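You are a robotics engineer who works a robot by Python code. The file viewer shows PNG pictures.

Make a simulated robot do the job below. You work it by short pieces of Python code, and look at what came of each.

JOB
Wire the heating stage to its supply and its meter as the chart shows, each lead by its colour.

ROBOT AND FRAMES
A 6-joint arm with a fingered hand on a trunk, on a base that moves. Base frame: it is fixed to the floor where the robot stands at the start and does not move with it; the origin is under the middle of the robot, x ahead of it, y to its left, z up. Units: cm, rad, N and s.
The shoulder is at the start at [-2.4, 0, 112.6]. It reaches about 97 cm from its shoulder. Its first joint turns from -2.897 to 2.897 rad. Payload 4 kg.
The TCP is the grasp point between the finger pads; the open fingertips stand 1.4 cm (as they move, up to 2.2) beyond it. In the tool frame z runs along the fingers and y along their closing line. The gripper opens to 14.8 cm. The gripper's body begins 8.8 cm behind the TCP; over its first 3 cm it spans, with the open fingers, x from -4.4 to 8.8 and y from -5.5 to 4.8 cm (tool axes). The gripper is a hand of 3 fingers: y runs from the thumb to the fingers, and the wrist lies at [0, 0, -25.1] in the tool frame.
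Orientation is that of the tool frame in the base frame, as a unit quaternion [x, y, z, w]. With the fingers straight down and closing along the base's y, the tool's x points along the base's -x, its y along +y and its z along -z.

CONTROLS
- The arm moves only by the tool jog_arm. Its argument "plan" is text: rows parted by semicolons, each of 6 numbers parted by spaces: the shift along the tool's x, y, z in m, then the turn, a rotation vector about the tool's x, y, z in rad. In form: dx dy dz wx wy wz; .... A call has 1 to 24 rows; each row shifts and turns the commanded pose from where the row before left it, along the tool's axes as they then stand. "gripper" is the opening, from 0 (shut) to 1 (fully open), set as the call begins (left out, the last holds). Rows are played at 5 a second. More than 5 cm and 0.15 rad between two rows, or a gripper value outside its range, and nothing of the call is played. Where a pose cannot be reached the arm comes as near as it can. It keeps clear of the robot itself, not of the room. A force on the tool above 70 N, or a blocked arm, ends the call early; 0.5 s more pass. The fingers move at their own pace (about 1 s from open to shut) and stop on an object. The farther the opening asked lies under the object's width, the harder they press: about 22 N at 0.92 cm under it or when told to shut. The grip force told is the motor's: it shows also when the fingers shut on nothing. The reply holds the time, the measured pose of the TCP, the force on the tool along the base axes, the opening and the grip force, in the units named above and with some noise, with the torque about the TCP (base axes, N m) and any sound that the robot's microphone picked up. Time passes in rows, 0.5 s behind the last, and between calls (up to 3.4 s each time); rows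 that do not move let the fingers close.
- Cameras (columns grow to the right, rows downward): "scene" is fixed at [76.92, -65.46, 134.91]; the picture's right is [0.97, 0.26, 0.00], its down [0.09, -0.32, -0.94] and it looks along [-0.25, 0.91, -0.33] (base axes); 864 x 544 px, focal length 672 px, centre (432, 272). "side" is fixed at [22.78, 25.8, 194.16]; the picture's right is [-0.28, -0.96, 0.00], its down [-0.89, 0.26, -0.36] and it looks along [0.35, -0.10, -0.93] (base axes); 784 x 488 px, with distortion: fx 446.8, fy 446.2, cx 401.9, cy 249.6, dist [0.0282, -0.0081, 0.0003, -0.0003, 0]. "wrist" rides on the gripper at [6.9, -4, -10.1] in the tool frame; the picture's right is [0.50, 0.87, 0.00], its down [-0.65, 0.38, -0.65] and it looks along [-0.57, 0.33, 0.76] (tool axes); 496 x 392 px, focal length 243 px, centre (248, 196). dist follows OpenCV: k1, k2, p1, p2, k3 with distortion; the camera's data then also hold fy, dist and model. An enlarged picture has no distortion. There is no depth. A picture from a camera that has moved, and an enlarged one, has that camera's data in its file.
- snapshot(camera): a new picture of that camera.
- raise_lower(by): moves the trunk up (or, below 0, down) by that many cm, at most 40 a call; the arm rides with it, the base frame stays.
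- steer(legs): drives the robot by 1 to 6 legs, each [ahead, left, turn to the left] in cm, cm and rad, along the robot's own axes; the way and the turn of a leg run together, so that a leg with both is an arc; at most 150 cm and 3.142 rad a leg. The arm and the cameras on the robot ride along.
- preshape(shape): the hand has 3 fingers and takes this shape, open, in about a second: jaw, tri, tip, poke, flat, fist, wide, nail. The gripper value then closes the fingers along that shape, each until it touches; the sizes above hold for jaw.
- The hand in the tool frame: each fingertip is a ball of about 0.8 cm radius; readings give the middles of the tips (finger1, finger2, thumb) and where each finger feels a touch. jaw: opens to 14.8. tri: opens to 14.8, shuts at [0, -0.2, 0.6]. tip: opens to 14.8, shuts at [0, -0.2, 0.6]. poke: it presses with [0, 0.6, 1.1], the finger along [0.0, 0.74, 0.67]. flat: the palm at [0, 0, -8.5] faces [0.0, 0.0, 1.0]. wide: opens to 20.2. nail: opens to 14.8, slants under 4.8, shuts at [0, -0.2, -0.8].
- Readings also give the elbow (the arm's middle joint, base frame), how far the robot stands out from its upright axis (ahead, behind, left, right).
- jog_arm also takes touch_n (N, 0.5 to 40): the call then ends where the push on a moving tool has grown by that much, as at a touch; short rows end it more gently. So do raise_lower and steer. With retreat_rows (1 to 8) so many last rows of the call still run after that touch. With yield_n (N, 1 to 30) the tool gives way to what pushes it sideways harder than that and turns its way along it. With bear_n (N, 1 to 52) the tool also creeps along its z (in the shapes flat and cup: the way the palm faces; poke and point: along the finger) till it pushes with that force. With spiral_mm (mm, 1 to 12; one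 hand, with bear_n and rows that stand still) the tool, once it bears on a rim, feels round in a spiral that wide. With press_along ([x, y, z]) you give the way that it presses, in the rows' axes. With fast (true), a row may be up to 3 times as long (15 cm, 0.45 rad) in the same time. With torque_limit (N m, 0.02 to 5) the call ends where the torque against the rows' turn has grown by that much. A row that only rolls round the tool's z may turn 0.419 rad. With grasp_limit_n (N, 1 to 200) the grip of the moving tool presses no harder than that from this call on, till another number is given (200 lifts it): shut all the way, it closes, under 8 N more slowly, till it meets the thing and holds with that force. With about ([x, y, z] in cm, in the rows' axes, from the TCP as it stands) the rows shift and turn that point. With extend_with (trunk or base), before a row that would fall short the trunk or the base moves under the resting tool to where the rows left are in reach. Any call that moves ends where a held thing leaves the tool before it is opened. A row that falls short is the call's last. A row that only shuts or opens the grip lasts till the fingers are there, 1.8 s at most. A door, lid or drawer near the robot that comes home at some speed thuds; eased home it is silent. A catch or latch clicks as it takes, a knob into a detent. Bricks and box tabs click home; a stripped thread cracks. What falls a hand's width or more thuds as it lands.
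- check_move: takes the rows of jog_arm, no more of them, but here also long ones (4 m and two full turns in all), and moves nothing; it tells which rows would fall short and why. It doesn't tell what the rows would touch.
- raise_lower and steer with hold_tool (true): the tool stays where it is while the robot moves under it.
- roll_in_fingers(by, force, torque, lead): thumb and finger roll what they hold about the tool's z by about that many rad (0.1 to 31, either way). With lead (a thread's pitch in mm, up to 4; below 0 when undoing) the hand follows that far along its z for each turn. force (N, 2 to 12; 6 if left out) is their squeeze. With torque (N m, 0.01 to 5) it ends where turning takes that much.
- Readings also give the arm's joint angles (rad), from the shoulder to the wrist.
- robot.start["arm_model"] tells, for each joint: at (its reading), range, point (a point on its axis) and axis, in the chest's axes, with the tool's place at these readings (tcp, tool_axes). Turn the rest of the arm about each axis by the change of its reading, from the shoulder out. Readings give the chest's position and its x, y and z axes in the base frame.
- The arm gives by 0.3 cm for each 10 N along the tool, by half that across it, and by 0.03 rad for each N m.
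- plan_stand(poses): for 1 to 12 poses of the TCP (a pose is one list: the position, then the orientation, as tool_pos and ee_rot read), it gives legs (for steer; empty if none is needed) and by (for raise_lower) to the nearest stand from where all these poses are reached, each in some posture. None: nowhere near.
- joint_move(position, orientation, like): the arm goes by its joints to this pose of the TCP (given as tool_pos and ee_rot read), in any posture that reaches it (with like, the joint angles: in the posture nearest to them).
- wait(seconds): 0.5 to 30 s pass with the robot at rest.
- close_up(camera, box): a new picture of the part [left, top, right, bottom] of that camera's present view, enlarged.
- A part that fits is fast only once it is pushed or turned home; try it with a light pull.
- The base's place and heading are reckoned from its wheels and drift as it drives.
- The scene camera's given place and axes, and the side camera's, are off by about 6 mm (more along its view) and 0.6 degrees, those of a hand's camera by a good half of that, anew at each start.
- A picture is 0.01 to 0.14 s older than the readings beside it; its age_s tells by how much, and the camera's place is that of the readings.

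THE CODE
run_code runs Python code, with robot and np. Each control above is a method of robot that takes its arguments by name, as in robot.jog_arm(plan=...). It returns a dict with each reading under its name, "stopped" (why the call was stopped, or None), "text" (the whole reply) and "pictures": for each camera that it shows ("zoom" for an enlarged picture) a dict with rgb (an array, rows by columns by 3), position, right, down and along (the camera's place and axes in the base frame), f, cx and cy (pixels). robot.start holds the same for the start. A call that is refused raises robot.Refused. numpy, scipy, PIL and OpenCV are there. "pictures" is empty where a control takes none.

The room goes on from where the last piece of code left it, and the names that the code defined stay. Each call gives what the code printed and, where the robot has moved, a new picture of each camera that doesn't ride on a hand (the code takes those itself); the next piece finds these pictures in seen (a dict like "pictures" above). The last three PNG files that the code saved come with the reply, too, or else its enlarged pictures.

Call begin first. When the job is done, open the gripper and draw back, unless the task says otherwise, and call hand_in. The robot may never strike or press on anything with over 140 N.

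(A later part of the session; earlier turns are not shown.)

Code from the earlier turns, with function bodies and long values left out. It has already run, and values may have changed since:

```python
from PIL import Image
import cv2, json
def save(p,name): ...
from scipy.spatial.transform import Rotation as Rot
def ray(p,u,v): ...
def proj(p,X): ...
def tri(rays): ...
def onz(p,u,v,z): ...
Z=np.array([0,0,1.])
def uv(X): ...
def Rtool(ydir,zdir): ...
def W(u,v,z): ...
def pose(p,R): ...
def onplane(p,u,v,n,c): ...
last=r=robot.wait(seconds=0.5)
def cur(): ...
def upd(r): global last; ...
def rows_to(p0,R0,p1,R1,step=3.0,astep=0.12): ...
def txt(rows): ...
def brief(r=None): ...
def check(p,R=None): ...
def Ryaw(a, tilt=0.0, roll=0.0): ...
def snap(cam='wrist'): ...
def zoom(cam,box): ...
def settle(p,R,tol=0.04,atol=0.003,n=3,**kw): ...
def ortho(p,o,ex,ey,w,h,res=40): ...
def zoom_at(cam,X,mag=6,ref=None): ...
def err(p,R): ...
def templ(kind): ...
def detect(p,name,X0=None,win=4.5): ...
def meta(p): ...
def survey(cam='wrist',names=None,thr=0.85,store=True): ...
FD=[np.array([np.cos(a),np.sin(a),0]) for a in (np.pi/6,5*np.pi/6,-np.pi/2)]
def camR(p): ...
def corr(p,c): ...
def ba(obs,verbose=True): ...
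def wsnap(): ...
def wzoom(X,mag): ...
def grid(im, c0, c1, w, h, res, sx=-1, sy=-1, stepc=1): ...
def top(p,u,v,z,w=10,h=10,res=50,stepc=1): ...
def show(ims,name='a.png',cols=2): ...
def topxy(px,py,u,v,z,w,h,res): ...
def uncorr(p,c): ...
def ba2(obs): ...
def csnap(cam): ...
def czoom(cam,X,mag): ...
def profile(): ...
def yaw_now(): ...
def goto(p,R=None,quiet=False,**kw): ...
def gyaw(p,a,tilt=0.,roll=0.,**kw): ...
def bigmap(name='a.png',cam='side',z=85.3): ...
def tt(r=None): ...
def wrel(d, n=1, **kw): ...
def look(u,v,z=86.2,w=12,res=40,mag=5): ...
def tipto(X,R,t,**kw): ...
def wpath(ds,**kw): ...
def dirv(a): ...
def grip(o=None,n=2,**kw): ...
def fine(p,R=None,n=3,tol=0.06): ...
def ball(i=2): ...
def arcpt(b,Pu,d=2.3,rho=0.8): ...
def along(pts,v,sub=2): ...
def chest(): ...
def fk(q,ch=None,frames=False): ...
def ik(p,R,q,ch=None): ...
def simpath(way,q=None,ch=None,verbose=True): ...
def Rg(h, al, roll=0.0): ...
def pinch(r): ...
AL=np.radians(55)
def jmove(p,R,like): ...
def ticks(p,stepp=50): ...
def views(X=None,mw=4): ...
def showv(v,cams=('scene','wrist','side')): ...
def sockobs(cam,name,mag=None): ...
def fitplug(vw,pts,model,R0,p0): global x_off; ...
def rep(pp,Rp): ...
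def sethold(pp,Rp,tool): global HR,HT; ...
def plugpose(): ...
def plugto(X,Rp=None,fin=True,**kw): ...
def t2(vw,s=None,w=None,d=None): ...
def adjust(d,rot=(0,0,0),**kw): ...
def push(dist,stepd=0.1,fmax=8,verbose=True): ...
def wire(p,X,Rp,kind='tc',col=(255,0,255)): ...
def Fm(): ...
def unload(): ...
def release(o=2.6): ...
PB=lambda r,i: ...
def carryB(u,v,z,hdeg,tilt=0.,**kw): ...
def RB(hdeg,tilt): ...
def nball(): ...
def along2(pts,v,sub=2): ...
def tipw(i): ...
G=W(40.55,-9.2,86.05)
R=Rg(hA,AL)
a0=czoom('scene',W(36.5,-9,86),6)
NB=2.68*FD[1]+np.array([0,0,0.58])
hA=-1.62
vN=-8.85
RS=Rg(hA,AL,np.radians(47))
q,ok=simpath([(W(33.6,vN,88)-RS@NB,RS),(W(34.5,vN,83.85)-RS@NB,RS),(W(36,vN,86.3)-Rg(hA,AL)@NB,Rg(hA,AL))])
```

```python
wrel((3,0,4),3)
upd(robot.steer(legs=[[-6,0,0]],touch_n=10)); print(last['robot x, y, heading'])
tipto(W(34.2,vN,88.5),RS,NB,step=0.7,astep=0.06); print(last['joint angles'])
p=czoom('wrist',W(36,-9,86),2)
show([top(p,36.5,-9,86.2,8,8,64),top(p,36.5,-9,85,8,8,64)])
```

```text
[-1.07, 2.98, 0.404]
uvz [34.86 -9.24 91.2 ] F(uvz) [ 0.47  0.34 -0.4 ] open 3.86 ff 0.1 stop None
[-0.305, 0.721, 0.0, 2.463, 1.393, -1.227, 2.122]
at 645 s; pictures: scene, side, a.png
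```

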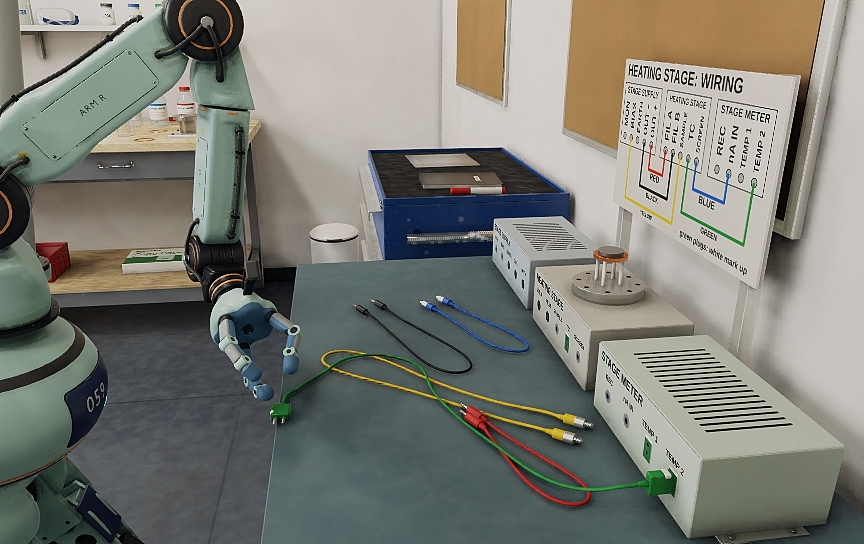

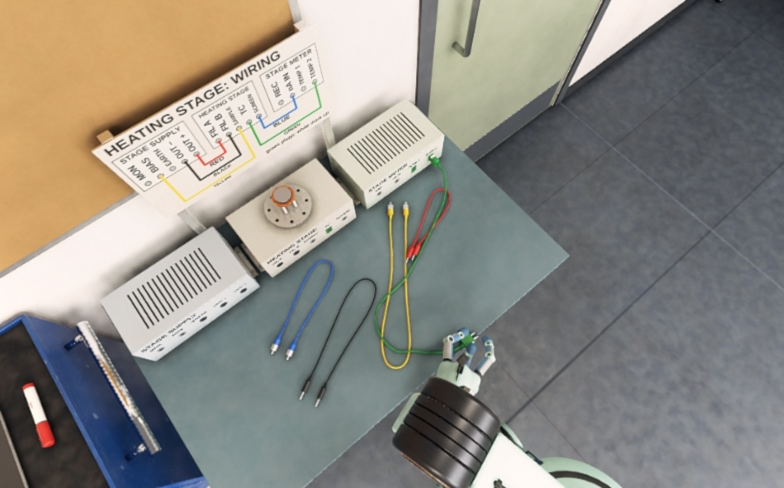

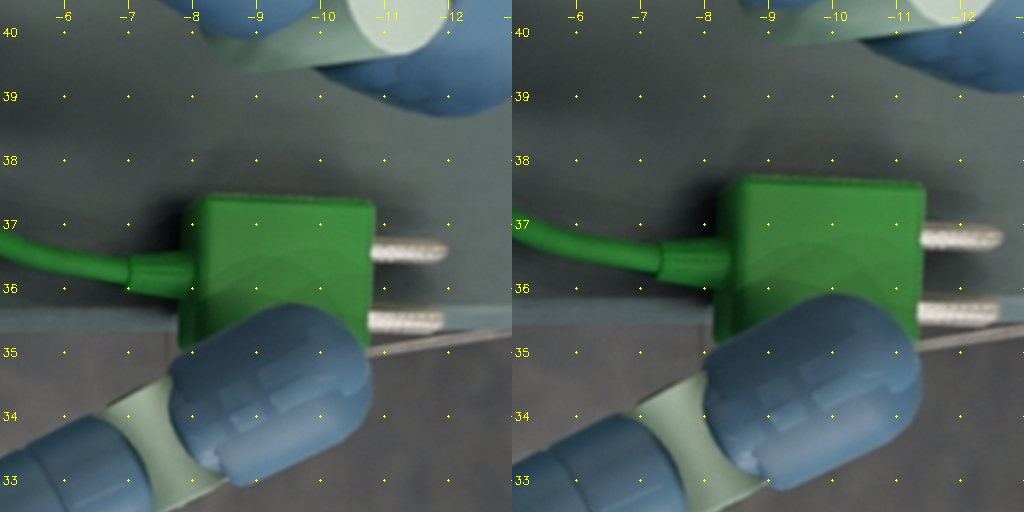

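```python
du=0.25
fine(W(33.7+du,vN,87.2)-RS@NB,RS)
tipto(W(33.7+du,vN,84.1),RS,NB,step=0.3,touch_n=3); print(nball(),tipw(2))
tipto(W(34.5+du,vN,83.9),RS,NB,step=0.15,touch_n=3); print(nball(),tipw(2))
ims=[czoom('scene',W(36.5,-9,86),6)]
for bs,Pu,d in (([0,10,20],37.03,2.3),([30,38],37.1,2.3),([45],37.3,2.25)):
    along2([arcpt(b,Pu+du,d) for b in bs],vN); print(nball(),uv(np.array(last['force'])),last.get('touch')); ims.append(czoom('scene',W(36.5,-9,86),6))
show([np.asarray(i['rgb'])[30:480,150:700] for i in ims]); show([czoom('wrist',W(36.5,-9,86),2.5)],'b.png')
```

```text
uvz [34.64 -9.21 87.07] F(uvz) [ 0.18 -0.08  0.4 ] open 3.86 ff 0.1 stop None
[34.13 -8.89 84.39] [37.29 -9.06 87.81]
uvz [35.18 -8.9  86.33] F(uvz) [-0.51  0.33  0.2 ] open 3.86 ff 0.1 stop None
[34.67 -8.58 83.65] [37.83 -8.75 87.07]
[34.77 -8.99 84.99] [-3.52  0.42 -0.3 ] [None, [-2.42, 0.99, 1.49], None]
[35.08 -8.97 85.88] [ 0.78  0.54 -0.1 ] None
[35.35 -8.75 86.01] [0.34 0.29 0.4 ] None
at 655 s; pictures: scene, side, a.png, b.png
```

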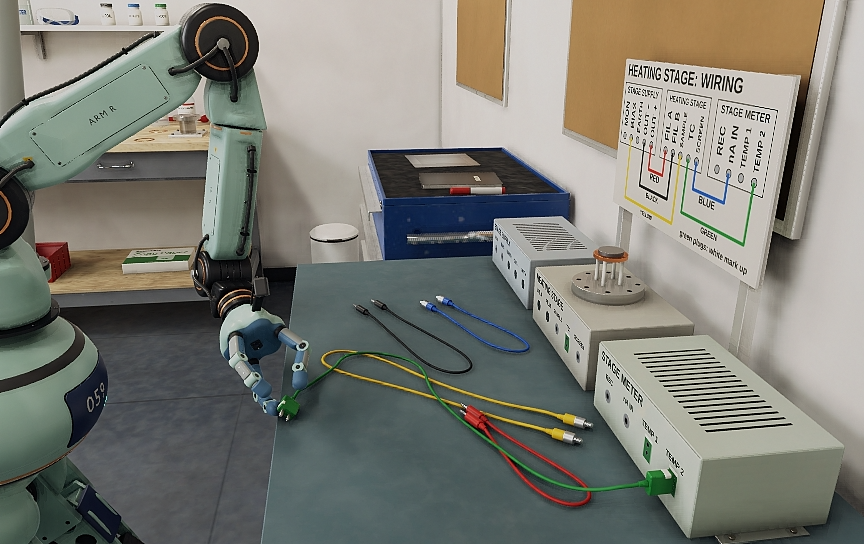

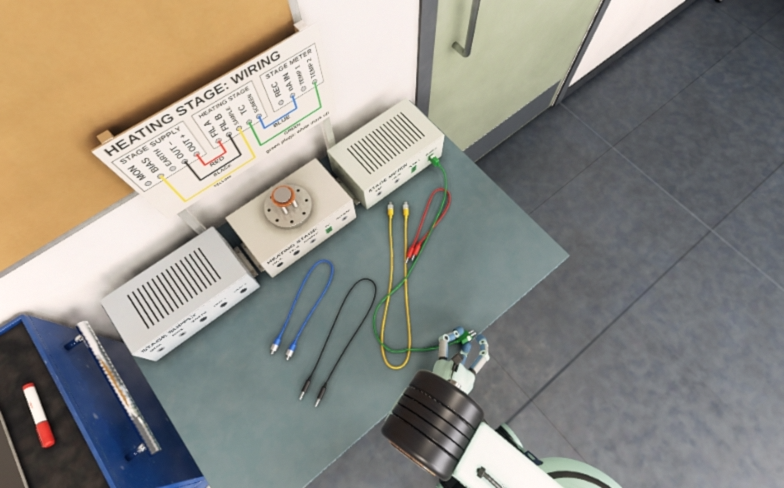

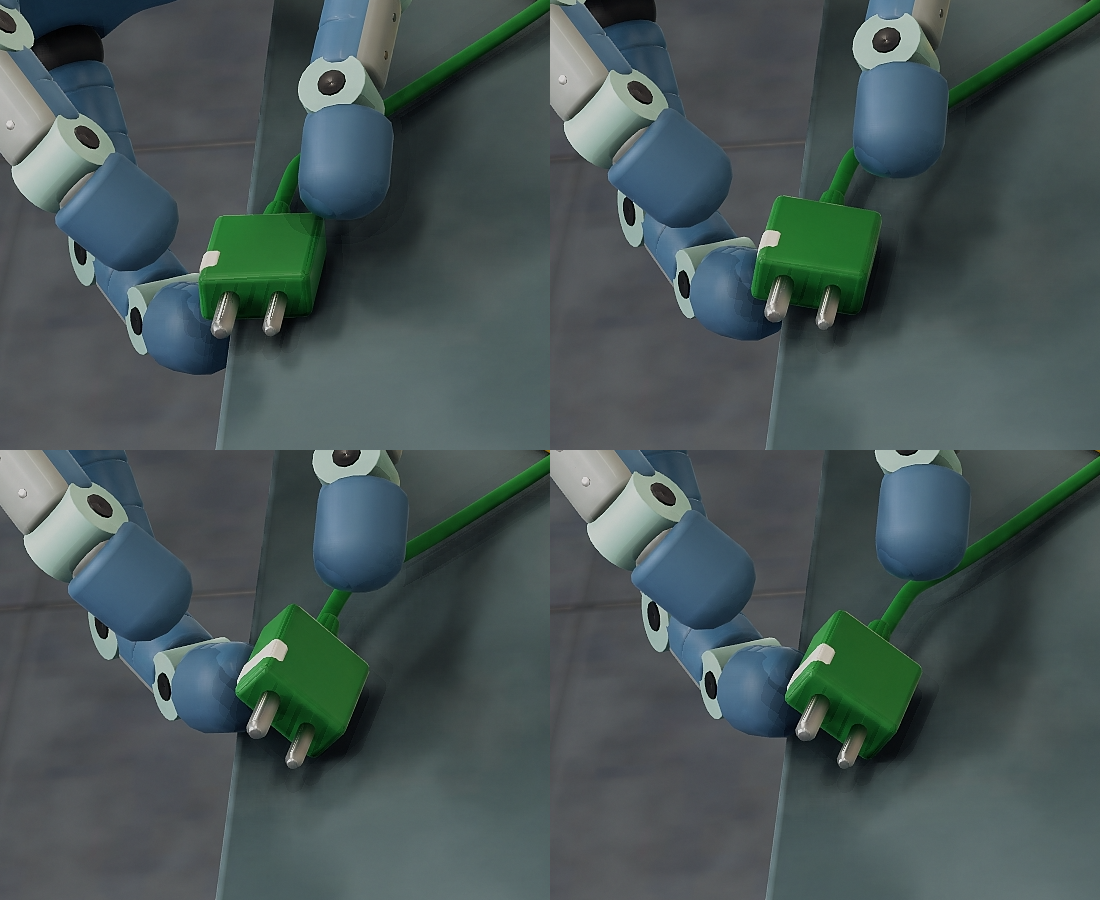

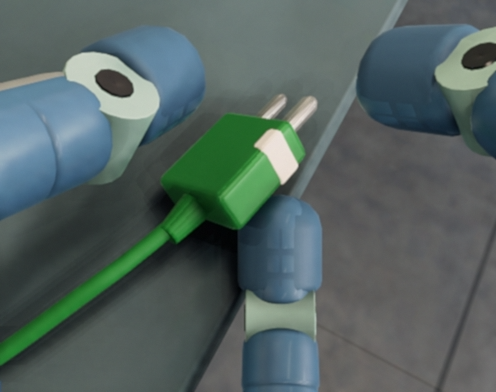

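```python
def posepath(poses,**kw):
    p0,R0=cur(); rows=[]
    for p1,R1 in poses:
        rows.append(np.r_[R0.T@(p1-p0)/100,Rot.from_matrix(R0.T@R1).as_rotvec()]); p0,R0=p1,R1
    return upd(robot.jog_arm(plan=txt(rows),**kw))
def rollN(dang,dN,n=14):
    p0,R0=cur(); N0=p0+R0@NB; d=dirv(hA); ps=[]
    for i in range(1,n+1):
        R=Rot.from_rotvec(d*np.radians(dang)*i/n).as_matrix()@R0; ps.append((N0+W(*dN)*i/n-R@NB,R))
    return posepath(ps)
ims=[]
rollN(-22,(0.7,0,0.2)); print(nball(),tipw(2),last.get('touch')); ims.append(czoom('scene',W(37.5,-9,86),6))
show([np.asarray(i['rgb'])[30:480,150:700] for i in ims]); show([czoom('wrist',W(37.5,-9,86),2.5)],'b.png')
```

```text
[36.18 -8.57 86.19] [40.4  -8.8  88.15] None
at 658 s; pictures: scene, side, a.png, b.png
```

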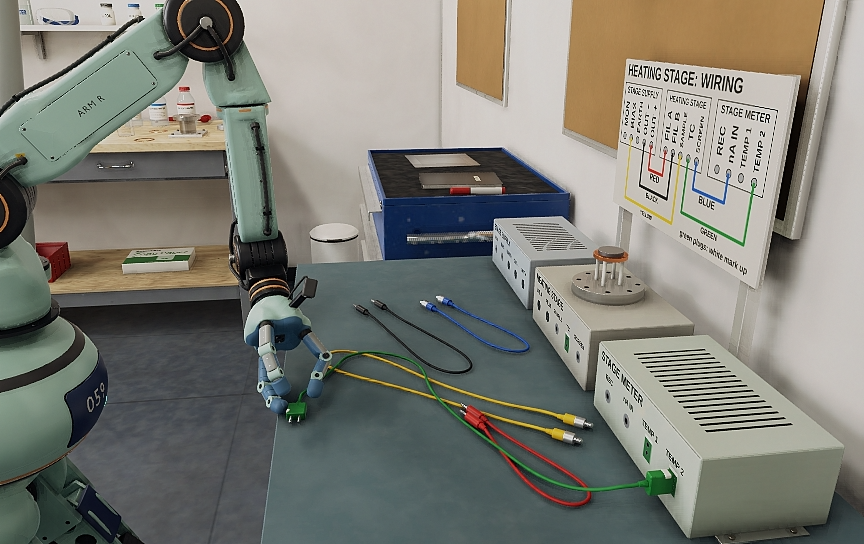

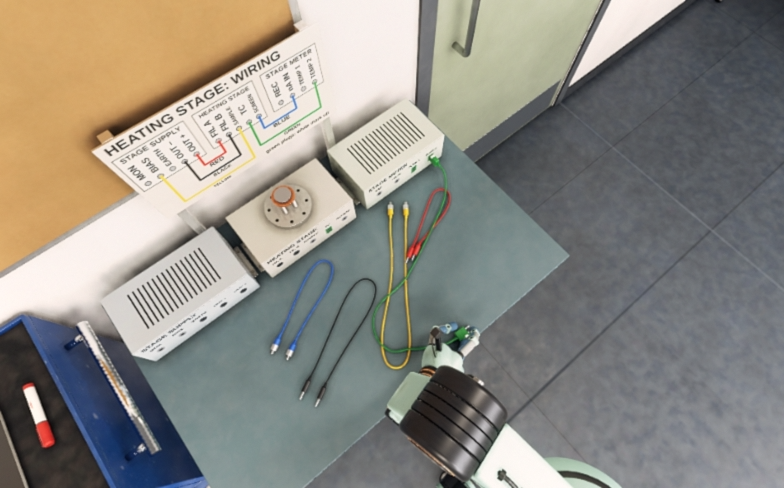

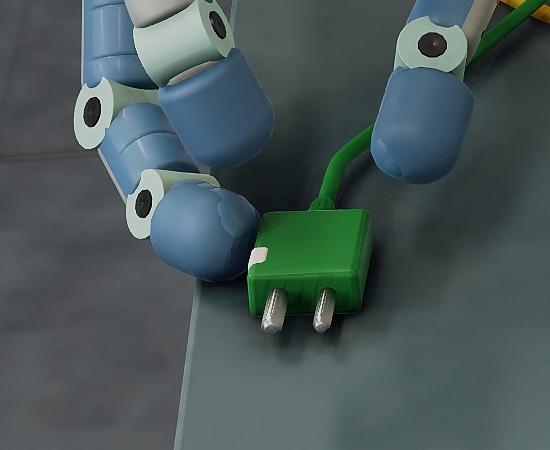

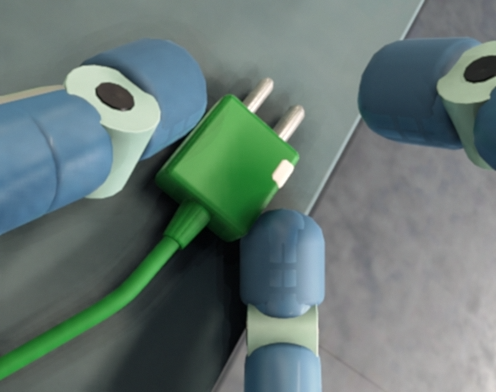

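```python
wrel((-0.5,0,0),2); wrel((0,0,3),3)
R=Rg(hA,AL); tipto(W(37,-8.5,89.5),R,pinch(2.7),step=1,astep=0.08); grip(6)
show([top(czoom('wrist',W(38,-9,86),2),38,-9,86.2,8,8,64),top(czoom('scene',W(38,-9,86),6),38,-9,86.2,8,8,64)])
```

```text
uvz [36.94 -8.77 90.89] F(uvz) [-0.07 -0.41  0.9 ] open 3.9 ff 0.0 stop None
at 663 s; pictures: scene, side, a.png
```

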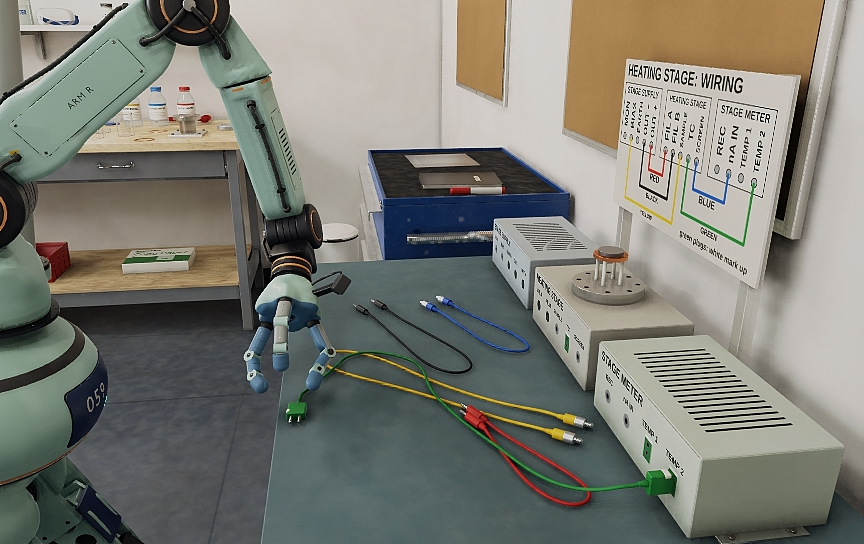

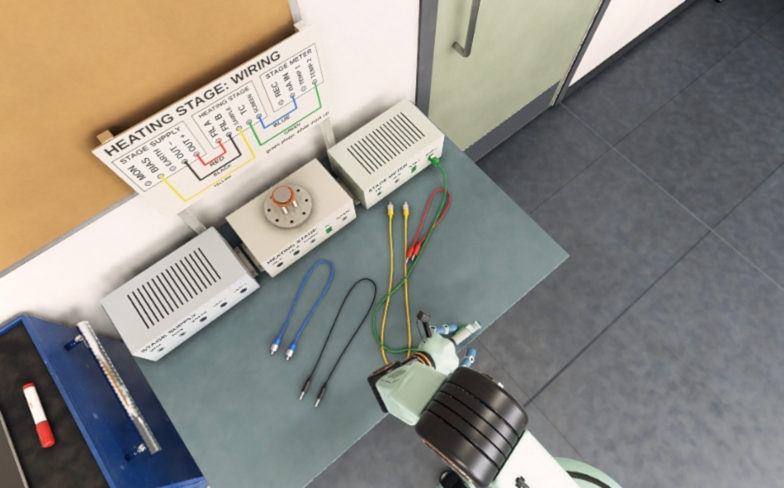

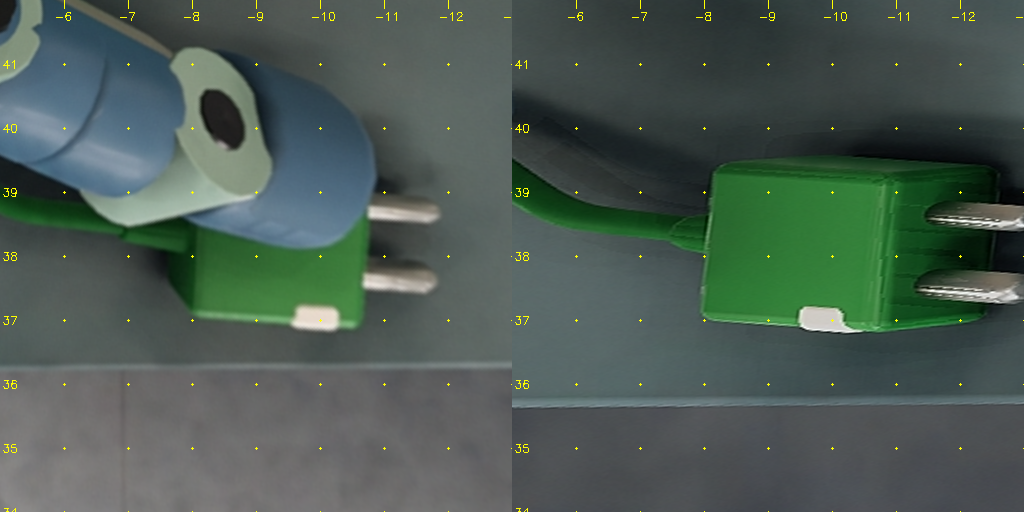

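```python
import inspect
import dis
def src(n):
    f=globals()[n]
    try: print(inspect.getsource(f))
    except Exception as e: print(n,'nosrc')
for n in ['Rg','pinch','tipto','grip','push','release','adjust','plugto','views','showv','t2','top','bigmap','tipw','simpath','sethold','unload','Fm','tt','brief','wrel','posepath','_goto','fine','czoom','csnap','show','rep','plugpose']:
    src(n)
```

```text
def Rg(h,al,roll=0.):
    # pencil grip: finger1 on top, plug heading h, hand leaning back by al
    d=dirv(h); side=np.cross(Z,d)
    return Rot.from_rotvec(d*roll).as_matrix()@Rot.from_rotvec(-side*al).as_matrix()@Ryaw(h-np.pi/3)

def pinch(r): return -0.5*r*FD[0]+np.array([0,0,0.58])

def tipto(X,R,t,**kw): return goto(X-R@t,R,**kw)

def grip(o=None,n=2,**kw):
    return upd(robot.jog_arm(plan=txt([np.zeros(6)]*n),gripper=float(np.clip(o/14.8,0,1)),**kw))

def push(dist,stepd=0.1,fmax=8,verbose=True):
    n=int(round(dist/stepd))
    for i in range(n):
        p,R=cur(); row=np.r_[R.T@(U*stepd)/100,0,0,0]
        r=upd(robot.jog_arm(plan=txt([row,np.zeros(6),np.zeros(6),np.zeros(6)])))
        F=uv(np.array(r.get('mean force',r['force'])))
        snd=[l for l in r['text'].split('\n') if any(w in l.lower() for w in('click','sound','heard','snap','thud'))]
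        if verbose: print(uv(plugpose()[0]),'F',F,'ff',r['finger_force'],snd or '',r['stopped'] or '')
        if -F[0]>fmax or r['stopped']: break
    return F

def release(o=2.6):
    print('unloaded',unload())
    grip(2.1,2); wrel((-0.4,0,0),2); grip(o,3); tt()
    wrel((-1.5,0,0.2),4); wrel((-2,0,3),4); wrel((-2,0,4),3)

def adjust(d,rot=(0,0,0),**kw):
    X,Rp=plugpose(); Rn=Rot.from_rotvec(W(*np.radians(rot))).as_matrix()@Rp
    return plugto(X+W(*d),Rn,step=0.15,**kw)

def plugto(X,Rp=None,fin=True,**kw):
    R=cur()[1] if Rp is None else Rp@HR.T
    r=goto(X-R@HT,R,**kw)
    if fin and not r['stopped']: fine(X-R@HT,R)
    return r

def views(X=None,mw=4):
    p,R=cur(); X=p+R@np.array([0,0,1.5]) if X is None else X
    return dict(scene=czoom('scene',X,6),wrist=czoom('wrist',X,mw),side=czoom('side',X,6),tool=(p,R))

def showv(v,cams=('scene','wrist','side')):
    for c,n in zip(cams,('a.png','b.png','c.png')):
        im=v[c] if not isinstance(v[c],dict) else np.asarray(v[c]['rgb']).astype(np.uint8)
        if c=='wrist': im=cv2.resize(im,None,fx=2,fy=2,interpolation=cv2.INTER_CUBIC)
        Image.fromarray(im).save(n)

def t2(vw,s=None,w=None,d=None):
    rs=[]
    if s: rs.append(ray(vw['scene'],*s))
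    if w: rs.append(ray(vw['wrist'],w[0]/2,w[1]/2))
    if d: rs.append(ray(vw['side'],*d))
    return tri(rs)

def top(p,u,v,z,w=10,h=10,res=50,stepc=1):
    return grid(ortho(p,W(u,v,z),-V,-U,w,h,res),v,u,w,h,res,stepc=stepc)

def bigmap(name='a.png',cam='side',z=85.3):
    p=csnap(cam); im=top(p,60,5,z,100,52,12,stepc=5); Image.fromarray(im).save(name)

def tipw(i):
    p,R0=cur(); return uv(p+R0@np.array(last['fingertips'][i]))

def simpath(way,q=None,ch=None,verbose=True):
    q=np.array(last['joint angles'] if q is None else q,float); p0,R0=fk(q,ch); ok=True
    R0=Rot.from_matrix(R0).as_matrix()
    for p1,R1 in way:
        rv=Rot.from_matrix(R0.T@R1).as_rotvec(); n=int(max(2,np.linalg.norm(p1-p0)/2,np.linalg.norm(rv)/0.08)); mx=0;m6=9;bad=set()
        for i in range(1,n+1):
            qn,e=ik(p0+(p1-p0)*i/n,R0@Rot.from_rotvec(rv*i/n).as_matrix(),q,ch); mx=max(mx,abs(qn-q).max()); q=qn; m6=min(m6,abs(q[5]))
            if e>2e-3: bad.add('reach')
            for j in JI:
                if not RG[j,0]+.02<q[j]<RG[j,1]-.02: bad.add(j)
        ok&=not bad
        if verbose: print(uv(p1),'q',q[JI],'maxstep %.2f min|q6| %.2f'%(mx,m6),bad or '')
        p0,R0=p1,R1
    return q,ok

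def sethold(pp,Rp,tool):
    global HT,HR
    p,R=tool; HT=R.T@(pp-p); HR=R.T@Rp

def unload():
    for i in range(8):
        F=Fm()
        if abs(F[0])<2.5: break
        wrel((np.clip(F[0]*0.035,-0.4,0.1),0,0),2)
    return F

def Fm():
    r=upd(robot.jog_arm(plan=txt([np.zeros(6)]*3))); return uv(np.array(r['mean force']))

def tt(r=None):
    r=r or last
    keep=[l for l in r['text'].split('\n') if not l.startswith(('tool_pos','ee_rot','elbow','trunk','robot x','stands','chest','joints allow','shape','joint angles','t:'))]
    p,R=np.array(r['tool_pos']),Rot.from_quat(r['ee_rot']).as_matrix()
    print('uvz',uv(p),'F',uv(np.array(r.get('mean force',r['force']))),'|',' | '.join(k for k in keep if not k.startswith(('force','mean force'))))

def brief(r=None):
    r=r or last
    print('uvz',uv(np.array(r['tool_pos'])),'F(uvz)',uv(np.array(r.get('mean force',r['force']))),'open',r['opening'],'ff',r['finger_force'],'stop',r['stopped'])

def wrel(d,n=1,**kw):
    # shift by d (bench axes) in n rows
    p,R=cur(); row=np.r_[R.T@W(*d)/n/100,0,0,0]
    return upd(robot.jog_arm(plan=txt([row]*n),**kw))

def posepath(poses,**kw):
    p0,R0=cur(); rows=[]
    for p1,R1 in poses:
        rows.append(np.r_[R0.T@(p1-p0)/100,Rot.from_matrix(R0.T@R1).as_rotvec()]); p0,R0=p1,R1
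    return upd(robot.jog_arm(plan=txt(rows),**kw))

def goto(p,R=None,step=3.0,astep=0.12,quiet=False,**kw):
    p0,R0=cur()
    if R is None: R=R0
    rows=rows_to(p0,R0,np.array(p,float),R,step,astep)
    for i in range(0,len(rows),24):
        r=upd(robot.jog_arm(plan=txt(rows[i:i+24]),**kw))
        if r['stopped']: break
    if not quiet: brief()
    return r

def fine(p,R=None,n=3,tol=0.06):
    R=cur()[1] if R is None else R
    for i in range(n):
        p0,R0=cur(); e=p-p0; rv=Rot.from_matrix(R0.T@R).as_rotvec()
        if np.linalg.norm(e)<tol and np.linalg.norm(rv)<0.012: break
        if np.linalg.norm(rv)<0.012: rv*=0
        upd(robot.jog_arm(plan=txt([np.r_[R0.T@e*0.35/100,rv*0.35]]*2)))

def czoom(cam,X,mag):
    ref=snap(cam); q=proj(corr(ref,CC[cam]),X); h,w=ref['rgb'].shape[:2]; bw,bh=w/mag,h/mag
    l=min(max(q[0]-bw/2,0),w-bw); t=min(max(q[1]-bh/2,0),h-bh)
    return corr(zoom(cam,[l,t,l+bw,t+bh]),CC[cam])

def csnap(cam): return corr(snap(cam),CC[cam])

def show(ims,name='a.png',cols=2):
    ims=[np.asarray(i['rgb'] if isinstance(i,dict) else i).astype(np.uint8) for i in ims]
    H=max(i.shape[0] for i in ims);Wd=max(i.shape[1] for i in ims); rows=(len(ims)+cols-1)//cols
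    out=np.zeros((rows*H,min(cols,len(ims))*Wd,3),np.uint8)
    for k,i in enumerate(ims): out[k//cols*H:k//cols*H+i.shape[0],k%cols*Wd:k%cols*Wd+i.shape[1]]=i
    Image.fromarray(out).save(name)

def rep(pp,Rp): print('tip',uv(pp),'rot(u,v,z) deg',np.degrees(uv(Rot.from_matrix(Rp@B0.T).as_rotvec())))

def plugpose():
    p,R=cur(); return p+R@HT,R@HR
at 663 s; pictures: none, as the robot has not moved
```

```python
bigmap('a.png')
X=W(38.15,-9.35,85.6)
show([czoom('scene',X,6),czoom('side',X,6)],'b.png',cols=1)
Image.fromarray(cv2.resize(np.asarray(csnap('wrist')['rgb']).astype(np.uint8),None,fx=2,fy=2)).save('c.png')
tt()
```

```text
uvz [36.97 -8.75 90.9 ] F [ 0.12  0.18 -0.12] | wrist_torque: [-0.01, 0.02, -0.01] | opening: 6.07 | finger_force: 0.0 | fingertips: [[3.25, 1.92, 0.54], [-3.33, 1.9, 0.58], [-0.04, -3.8, 0.62]]
at 663 s; pictures: a.png, b.png, c.png
```

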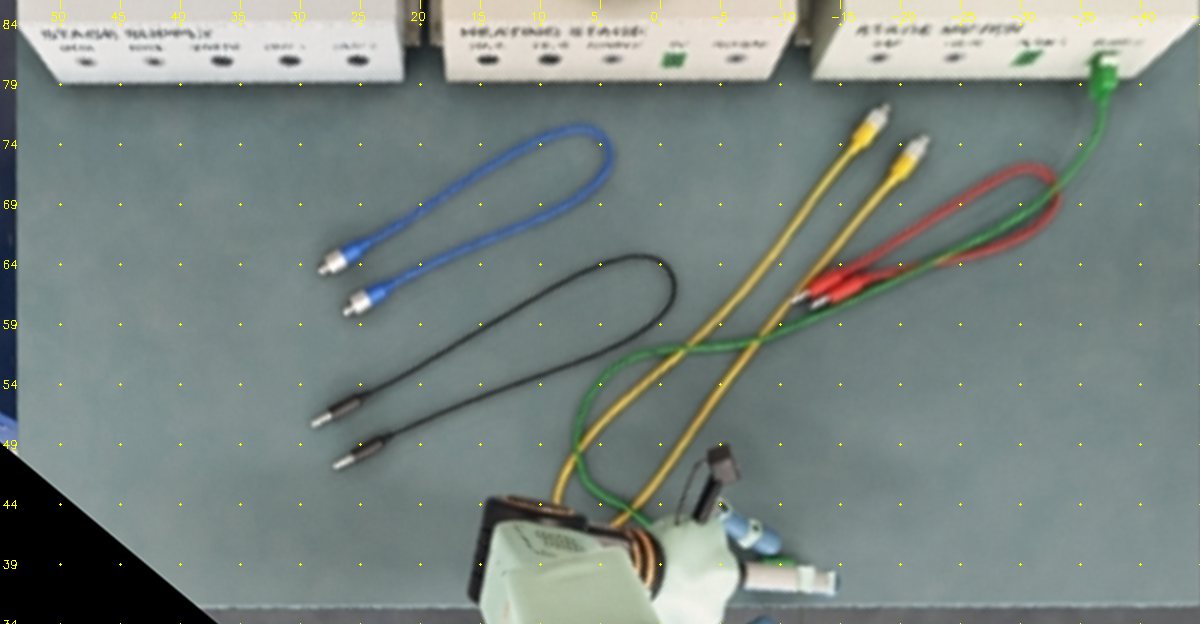

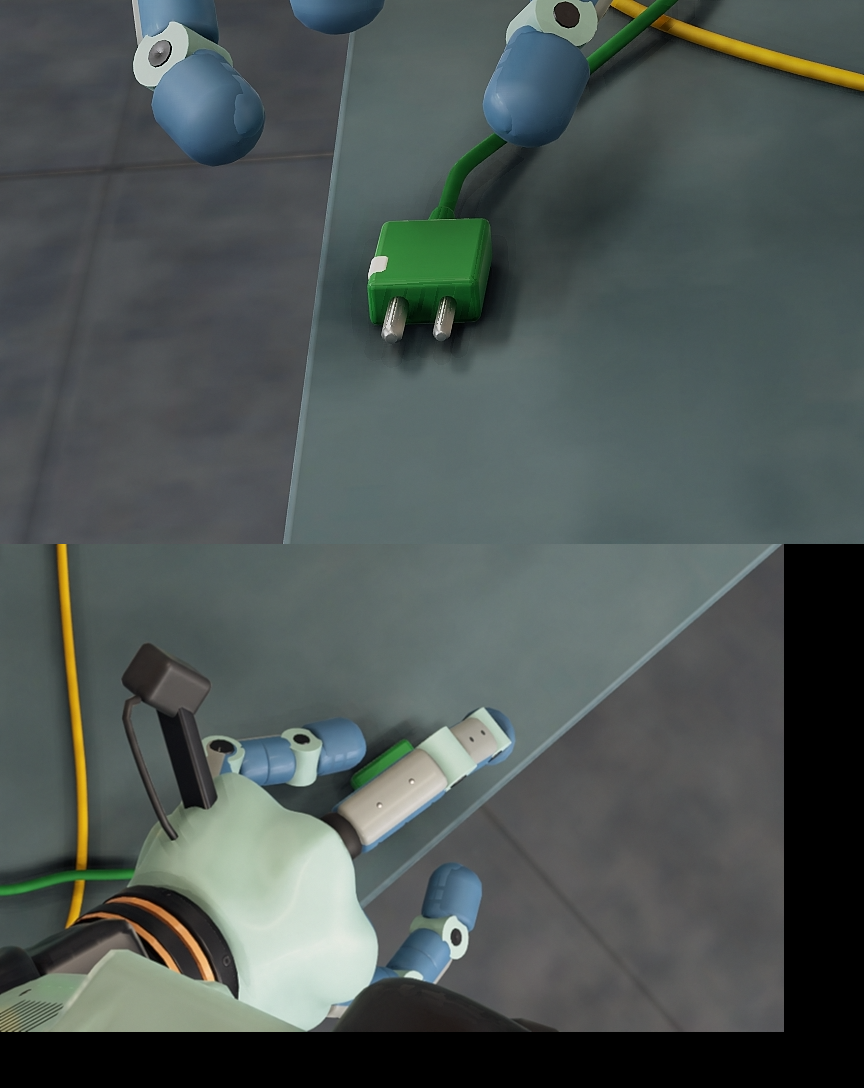

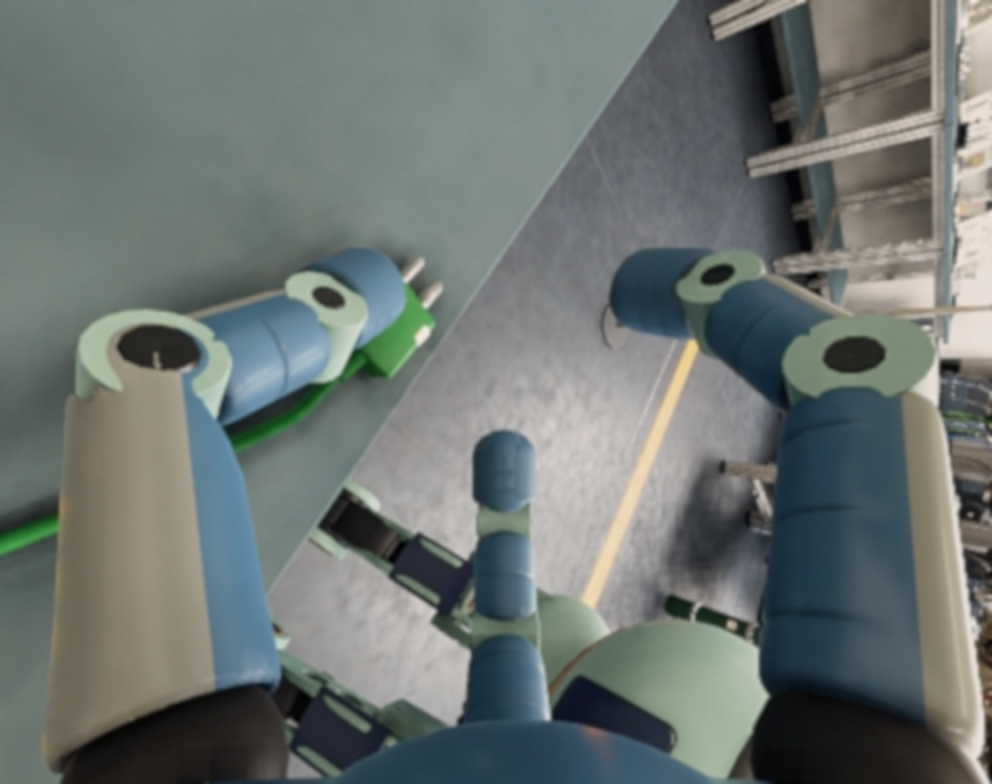

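```python
ps=czoom('scene',W(38,-9.3,85.6),6)
im=top(ps,37.5,-9.3,86.2,8,8,70)
im2=top(ps,37.5,-9.3,85.0,8,8,70)
show([im,im2],'a.png')
print(AL)
R=Rg(-1.62,AL)
grip(3.8,3)
tipto(W(38.15,-9.35,88.0),R,pinch(2.7))
tt()
print([tipw(i) for i in range(3)])
showv(views(W(38.15,-9.35,85.6)),cams=('scene','wrist'))
show([im,im2],'c.png')
```

```text
0.9599310885968813
uvz [38.05 -9.74 89.41] F(uvz) [-0.8   0.67  1.  ] open 3.73 ff 0.1 stop None
uvz [38.05 -9.74 89.41] F [-0.8   0.67  1.  ] | wrist_torque: [0.0, 0.01, 0.02] | opening: 3.73 | finger_force: 0.1 | fingertips: [[2.28, 1.34, 0.59], [-2.28, 1.24, 0.6], [0.04, -2.71, 0.68]]
[array([ 37.93, -11.74,  91.24]), array([35.84, -9.34, 87.97]), array([40.41, -9.66, 87.93])]
at 665 s; pictures: scene, side, a.png, b.png, c.png
```

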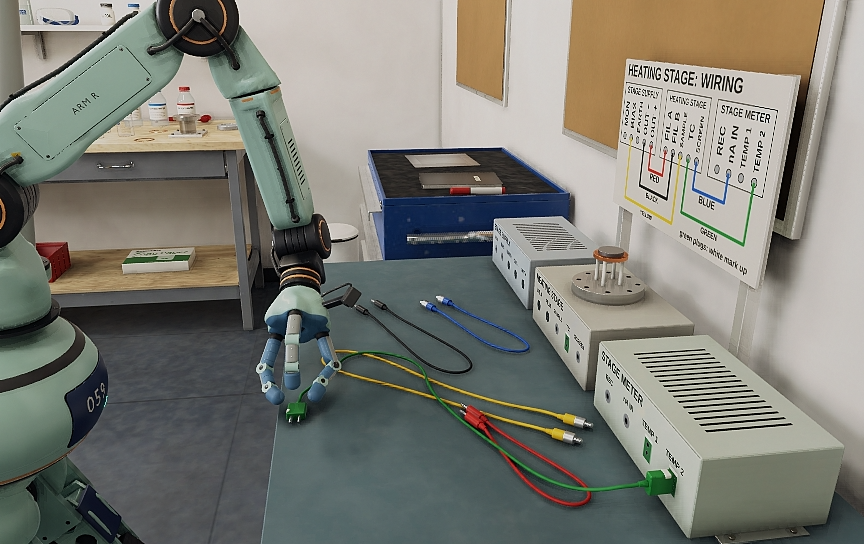

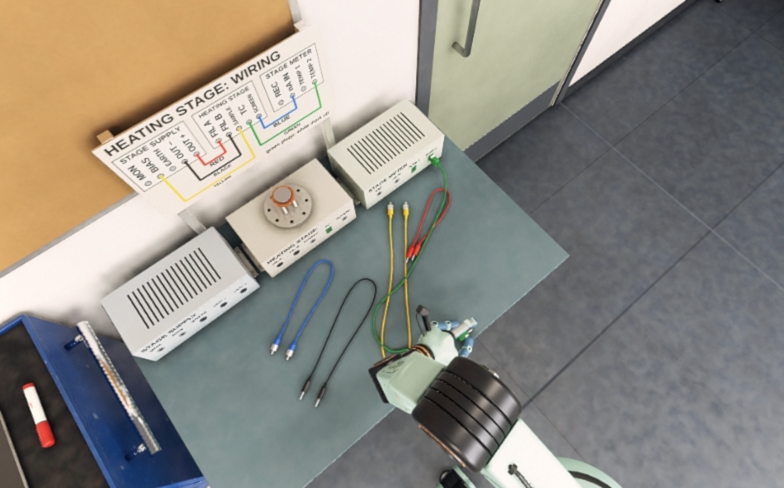

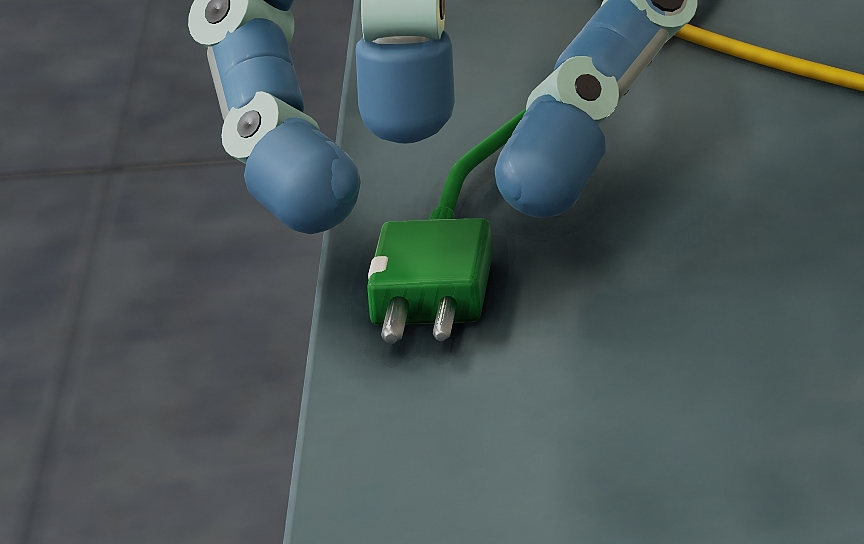

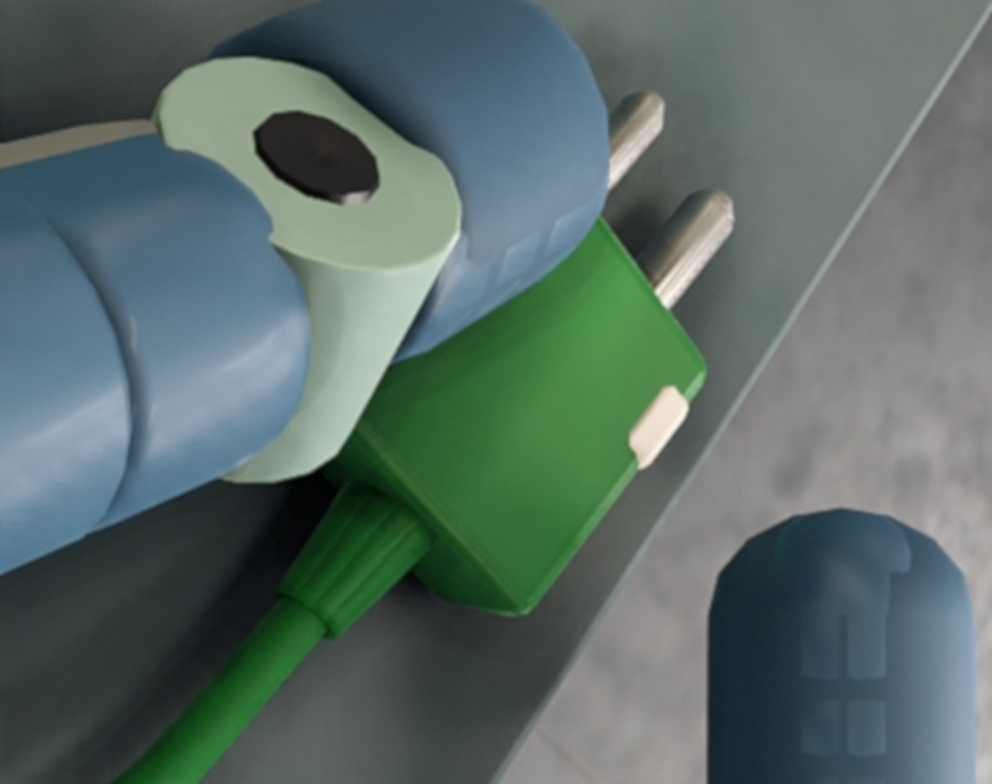

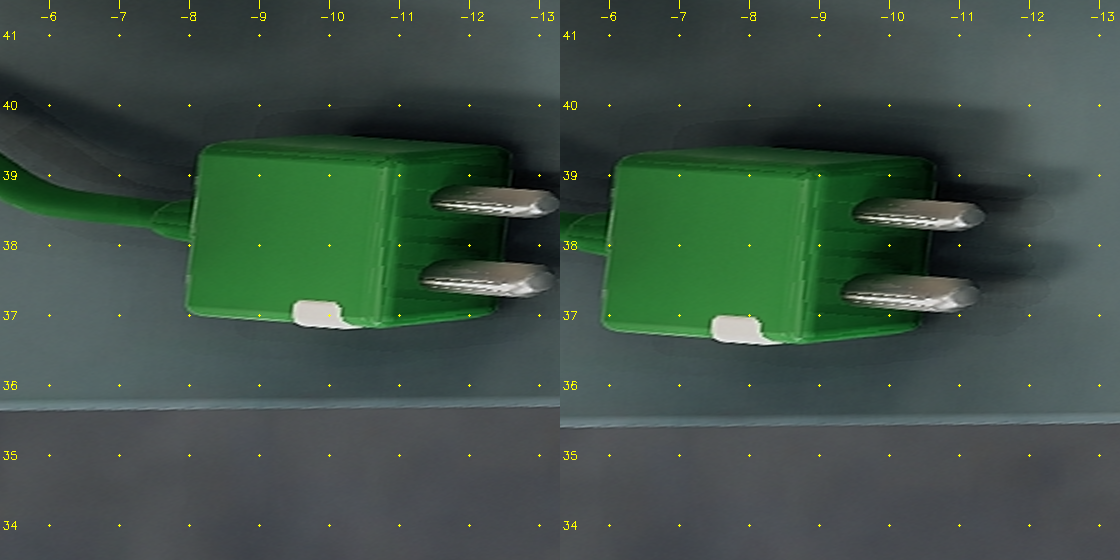

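```python
NBf=lambda r: r*FD[1]+np.array([0,0,.58])
for ro in (45,55,60,65,70,80):
    Rr=Rg(-1.6,AL,np.radians(ro))
    # sign check
    N=W(34.6,-8.8,84.2); p=N-Rr@NBf(2.2)
    print(ro,[uv(p+Rr@(2.2*FD[i]+[0,0,.58])) for i in range(3)],uv(Rr[:,2]))
    simpath([(p+W(-1,0,4),Rr),(p,Rr)])
print(last['joint angles'])
```

```text
45 [array([ 33.98, -10.68,  87.46]), array([34.6, -8.8, 84.2]), array([37.29, -8.88, 86.89])] [ 0.38 -0.83 -0.41]
[34.07 -8.97 90.42] q [-0.31  0.74  2.48  1.38 -1.22  2.13] maxstep 0.16 min|q6| 1.02 
[35.07 -8.97 86.42] q [-0.3   0.87  2.4   1.35 -1.23  2.18] maxstep 0.07 min|q6| 1.23 
55 [array([ 33.42, -10.66,  87.31]), array([34.6, -8.8, 84.2]), array([36.78, -8.86, 87.32])] [ 0.45 -0.83 -0.33]
[33.68 -8.96 90.47] q [-0.34  0.82  2.5   1.33 -1.33  2.39] maxstep 0.14 min|q6| 1.02 
[34.68 -8.96 86.47] q [-0.32  0.94  2.41  1.31 -1.35  2.42] maxstep 0.06 min|q6| 1.34 
60 [array([ 33.16, -10.65,  87.2 ]), array([34.6, -8.8, 84.2]), array([36.5 , -8.86, 87.5 ])] [ 0.47 -0.83 -0.29]
[33.48 -8.95 90.47] q [-0.35  0.86  2.51  1.32 -1.39  2.51] maxstep 0.14 min|q6| 1.02 
[34.48 -8.95 86.47] q [-0.33  0.98  2.41  1.3  -1.4   2.54] maxstep 0.06 min|q6| 1.40 
65 [array([ 32.9 , -10.64,  87.07]), array([34.6, -8.8, 84.2]), array([36.21, -8.85, 87.65])] [ 0.5  -0.83 -0.24]
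[33.28 -8.95 90.45] q [-0.36  0.91  2.51  1.32 -1.45  2.63] maxstep 0.14 min|q6| 1.02 
[34.28 -8.95 86.45] q [-0.34  1.03  2.41  1.3  -1.46  2.65] maxstep 0.06 min|q6| 1.46 
70 [array([ 32.66, -10.64,  86.91]), array([34.6, -8.8, 84.2]), array([35.9 , -8.84, 87.78])] [ 0.51 -0.83 -0.2 ]
[33.09 -8.94 90.41] q [-0.36  0.95  2.5   1.33 -1.51  2.74] maxstep 0.14 min|q6| 1.02 
[34.09 -8.94 86.41] q [-0.34  1.07  2.4   1.31 -1.52  2.75] maxstep 0.06 min|q6| 1.52 
80 [array([ 32.21, -10.62,  86.55]), array([34.6, -8.8, 84.2]), array([35.26, -8.82, 87.95])] [ 0.54 -0.84 -0.1 ]
[32.71 -8.93 90.29] q [-0.37  1.05  2.47  1.36 -1.62  2.95] maxstep 0.14 min|q6| 1.02 
[33.71 -8.93 86.29] q [-0.35  1.16  2.37  1.34 -1.63  2.95] maxstep 0.06 min|q6| 1.62 
[-0.188, 0.693, 0.0, 2.087, 1.944, -1.052, 0.777]
at 665 s; pictures: none, as the robot has not moved
```

```python
R=Rg(-1.62,AL)
tipto(W(38.15,-9.3,86.4),R,pinch(2.7),step=1.0)
tipto(W(38.15,-9.3,85.8),R,pinch(2.7),step=0.15,touch_n=2.5)
tt(); print([tipw(i) for i in range(3)])
for o in (3.4,3.0,2.6):
    p,R0=cur(); row=np.r_[R0.T@W(0,0,-0.07)/2/100,0,0,0]
    upd(robot.jog_arm(plan=txt([row,row,np.zeros(6)]),gripper=o/14.8)); tt()
print([tipw(i) for i in range(3)])
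showv(views(W(38.15,-9.35,85.6)),cams=('scene','wrist'))
```

```text
uvz [38.19 -9.64 88.02] F(uvz) [-0.79  1.21  0.5 ] open 3.73 ff 0.1 stop None
uvz [38.11 -9.54 87.34] F(uvz) [-0.56  0.46  2.5 ] open 3.63 ff 0.1 stop stopped in row 6: the force on the tool changed by as much as was asked; the commanded pose now lies on the row's line, as far along as the tool got
uvz [38.11 -9.54 87.34] F [-0.56  0.46  2.5 ] | wrist_torque: [0.0, -0.03, 0.01] | opening: 3.63 | finger_force: 0.1 | fingertips: [[2.28, 1.34, 0.59], [-2.28, 1.24, 0.6], [0.04, -2.65, 0.57]] | touch: [-, -, [-0.47, -2.84, 1.42]] | stopped in row 6: the force on the tool changed by as much as was asked; the commanded pose now lies on the row's line, as far along as the tool got
[array([ 38.  , -11.54,  89.16]), array([35.91, -9.14, 85.9 ]), array([40.43, -9.37, 85.95])]
uvz [38.12 -9.56 87.3 ] F [0.09 0.72 1.  ] | wrist_torque: [0.0, -0.02, 0.0] | opening: 3.37 | finger_force: 0.0 | fingertips: [[2.21, 1.21, 0.54], [-2.23, 1.21, 0.68], [-0.05, -2.48, 0.56]]
uvz [38.17 -9.67 87.18] F [-0.04 -0.09  0.4 ] | wrist_torque: [0.01, -0.05, 0.0] | opening: 2.98 | finger_force: 2.4 | fingertips: [[1.56, 0.95, 0.3], [-1.87, 1.12, 0.52], [-0.08, -2.19, 0.5]] | touch: [-, [-1.5, 0.5, 0.64], [-0.29, -1.73, 0.48]]
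uvz [38.19 -9.67 87.18] F [ 0.59 -0.15  0.1 ] | wrist_torque: [0.0, -0.01, 0.0] | opening: 2.71 | finger_force: 3.3 | fingertips: [[1.09, 0.61, 0.21], [-1.63, 1.05, 0.62], [-0.08, -2.19, 0.5]] | touch: [-, [-1.35, 0.65, 0.66], [-0.27, -1.56, 0.43]]
[array([ 38.16, -10.56,  88.08]), array([36.46, -9.58, 86.11]), array([40.05, -9.5 , 85.93])]
at 671 s; pictures: scene, side, a.png, b.png
```

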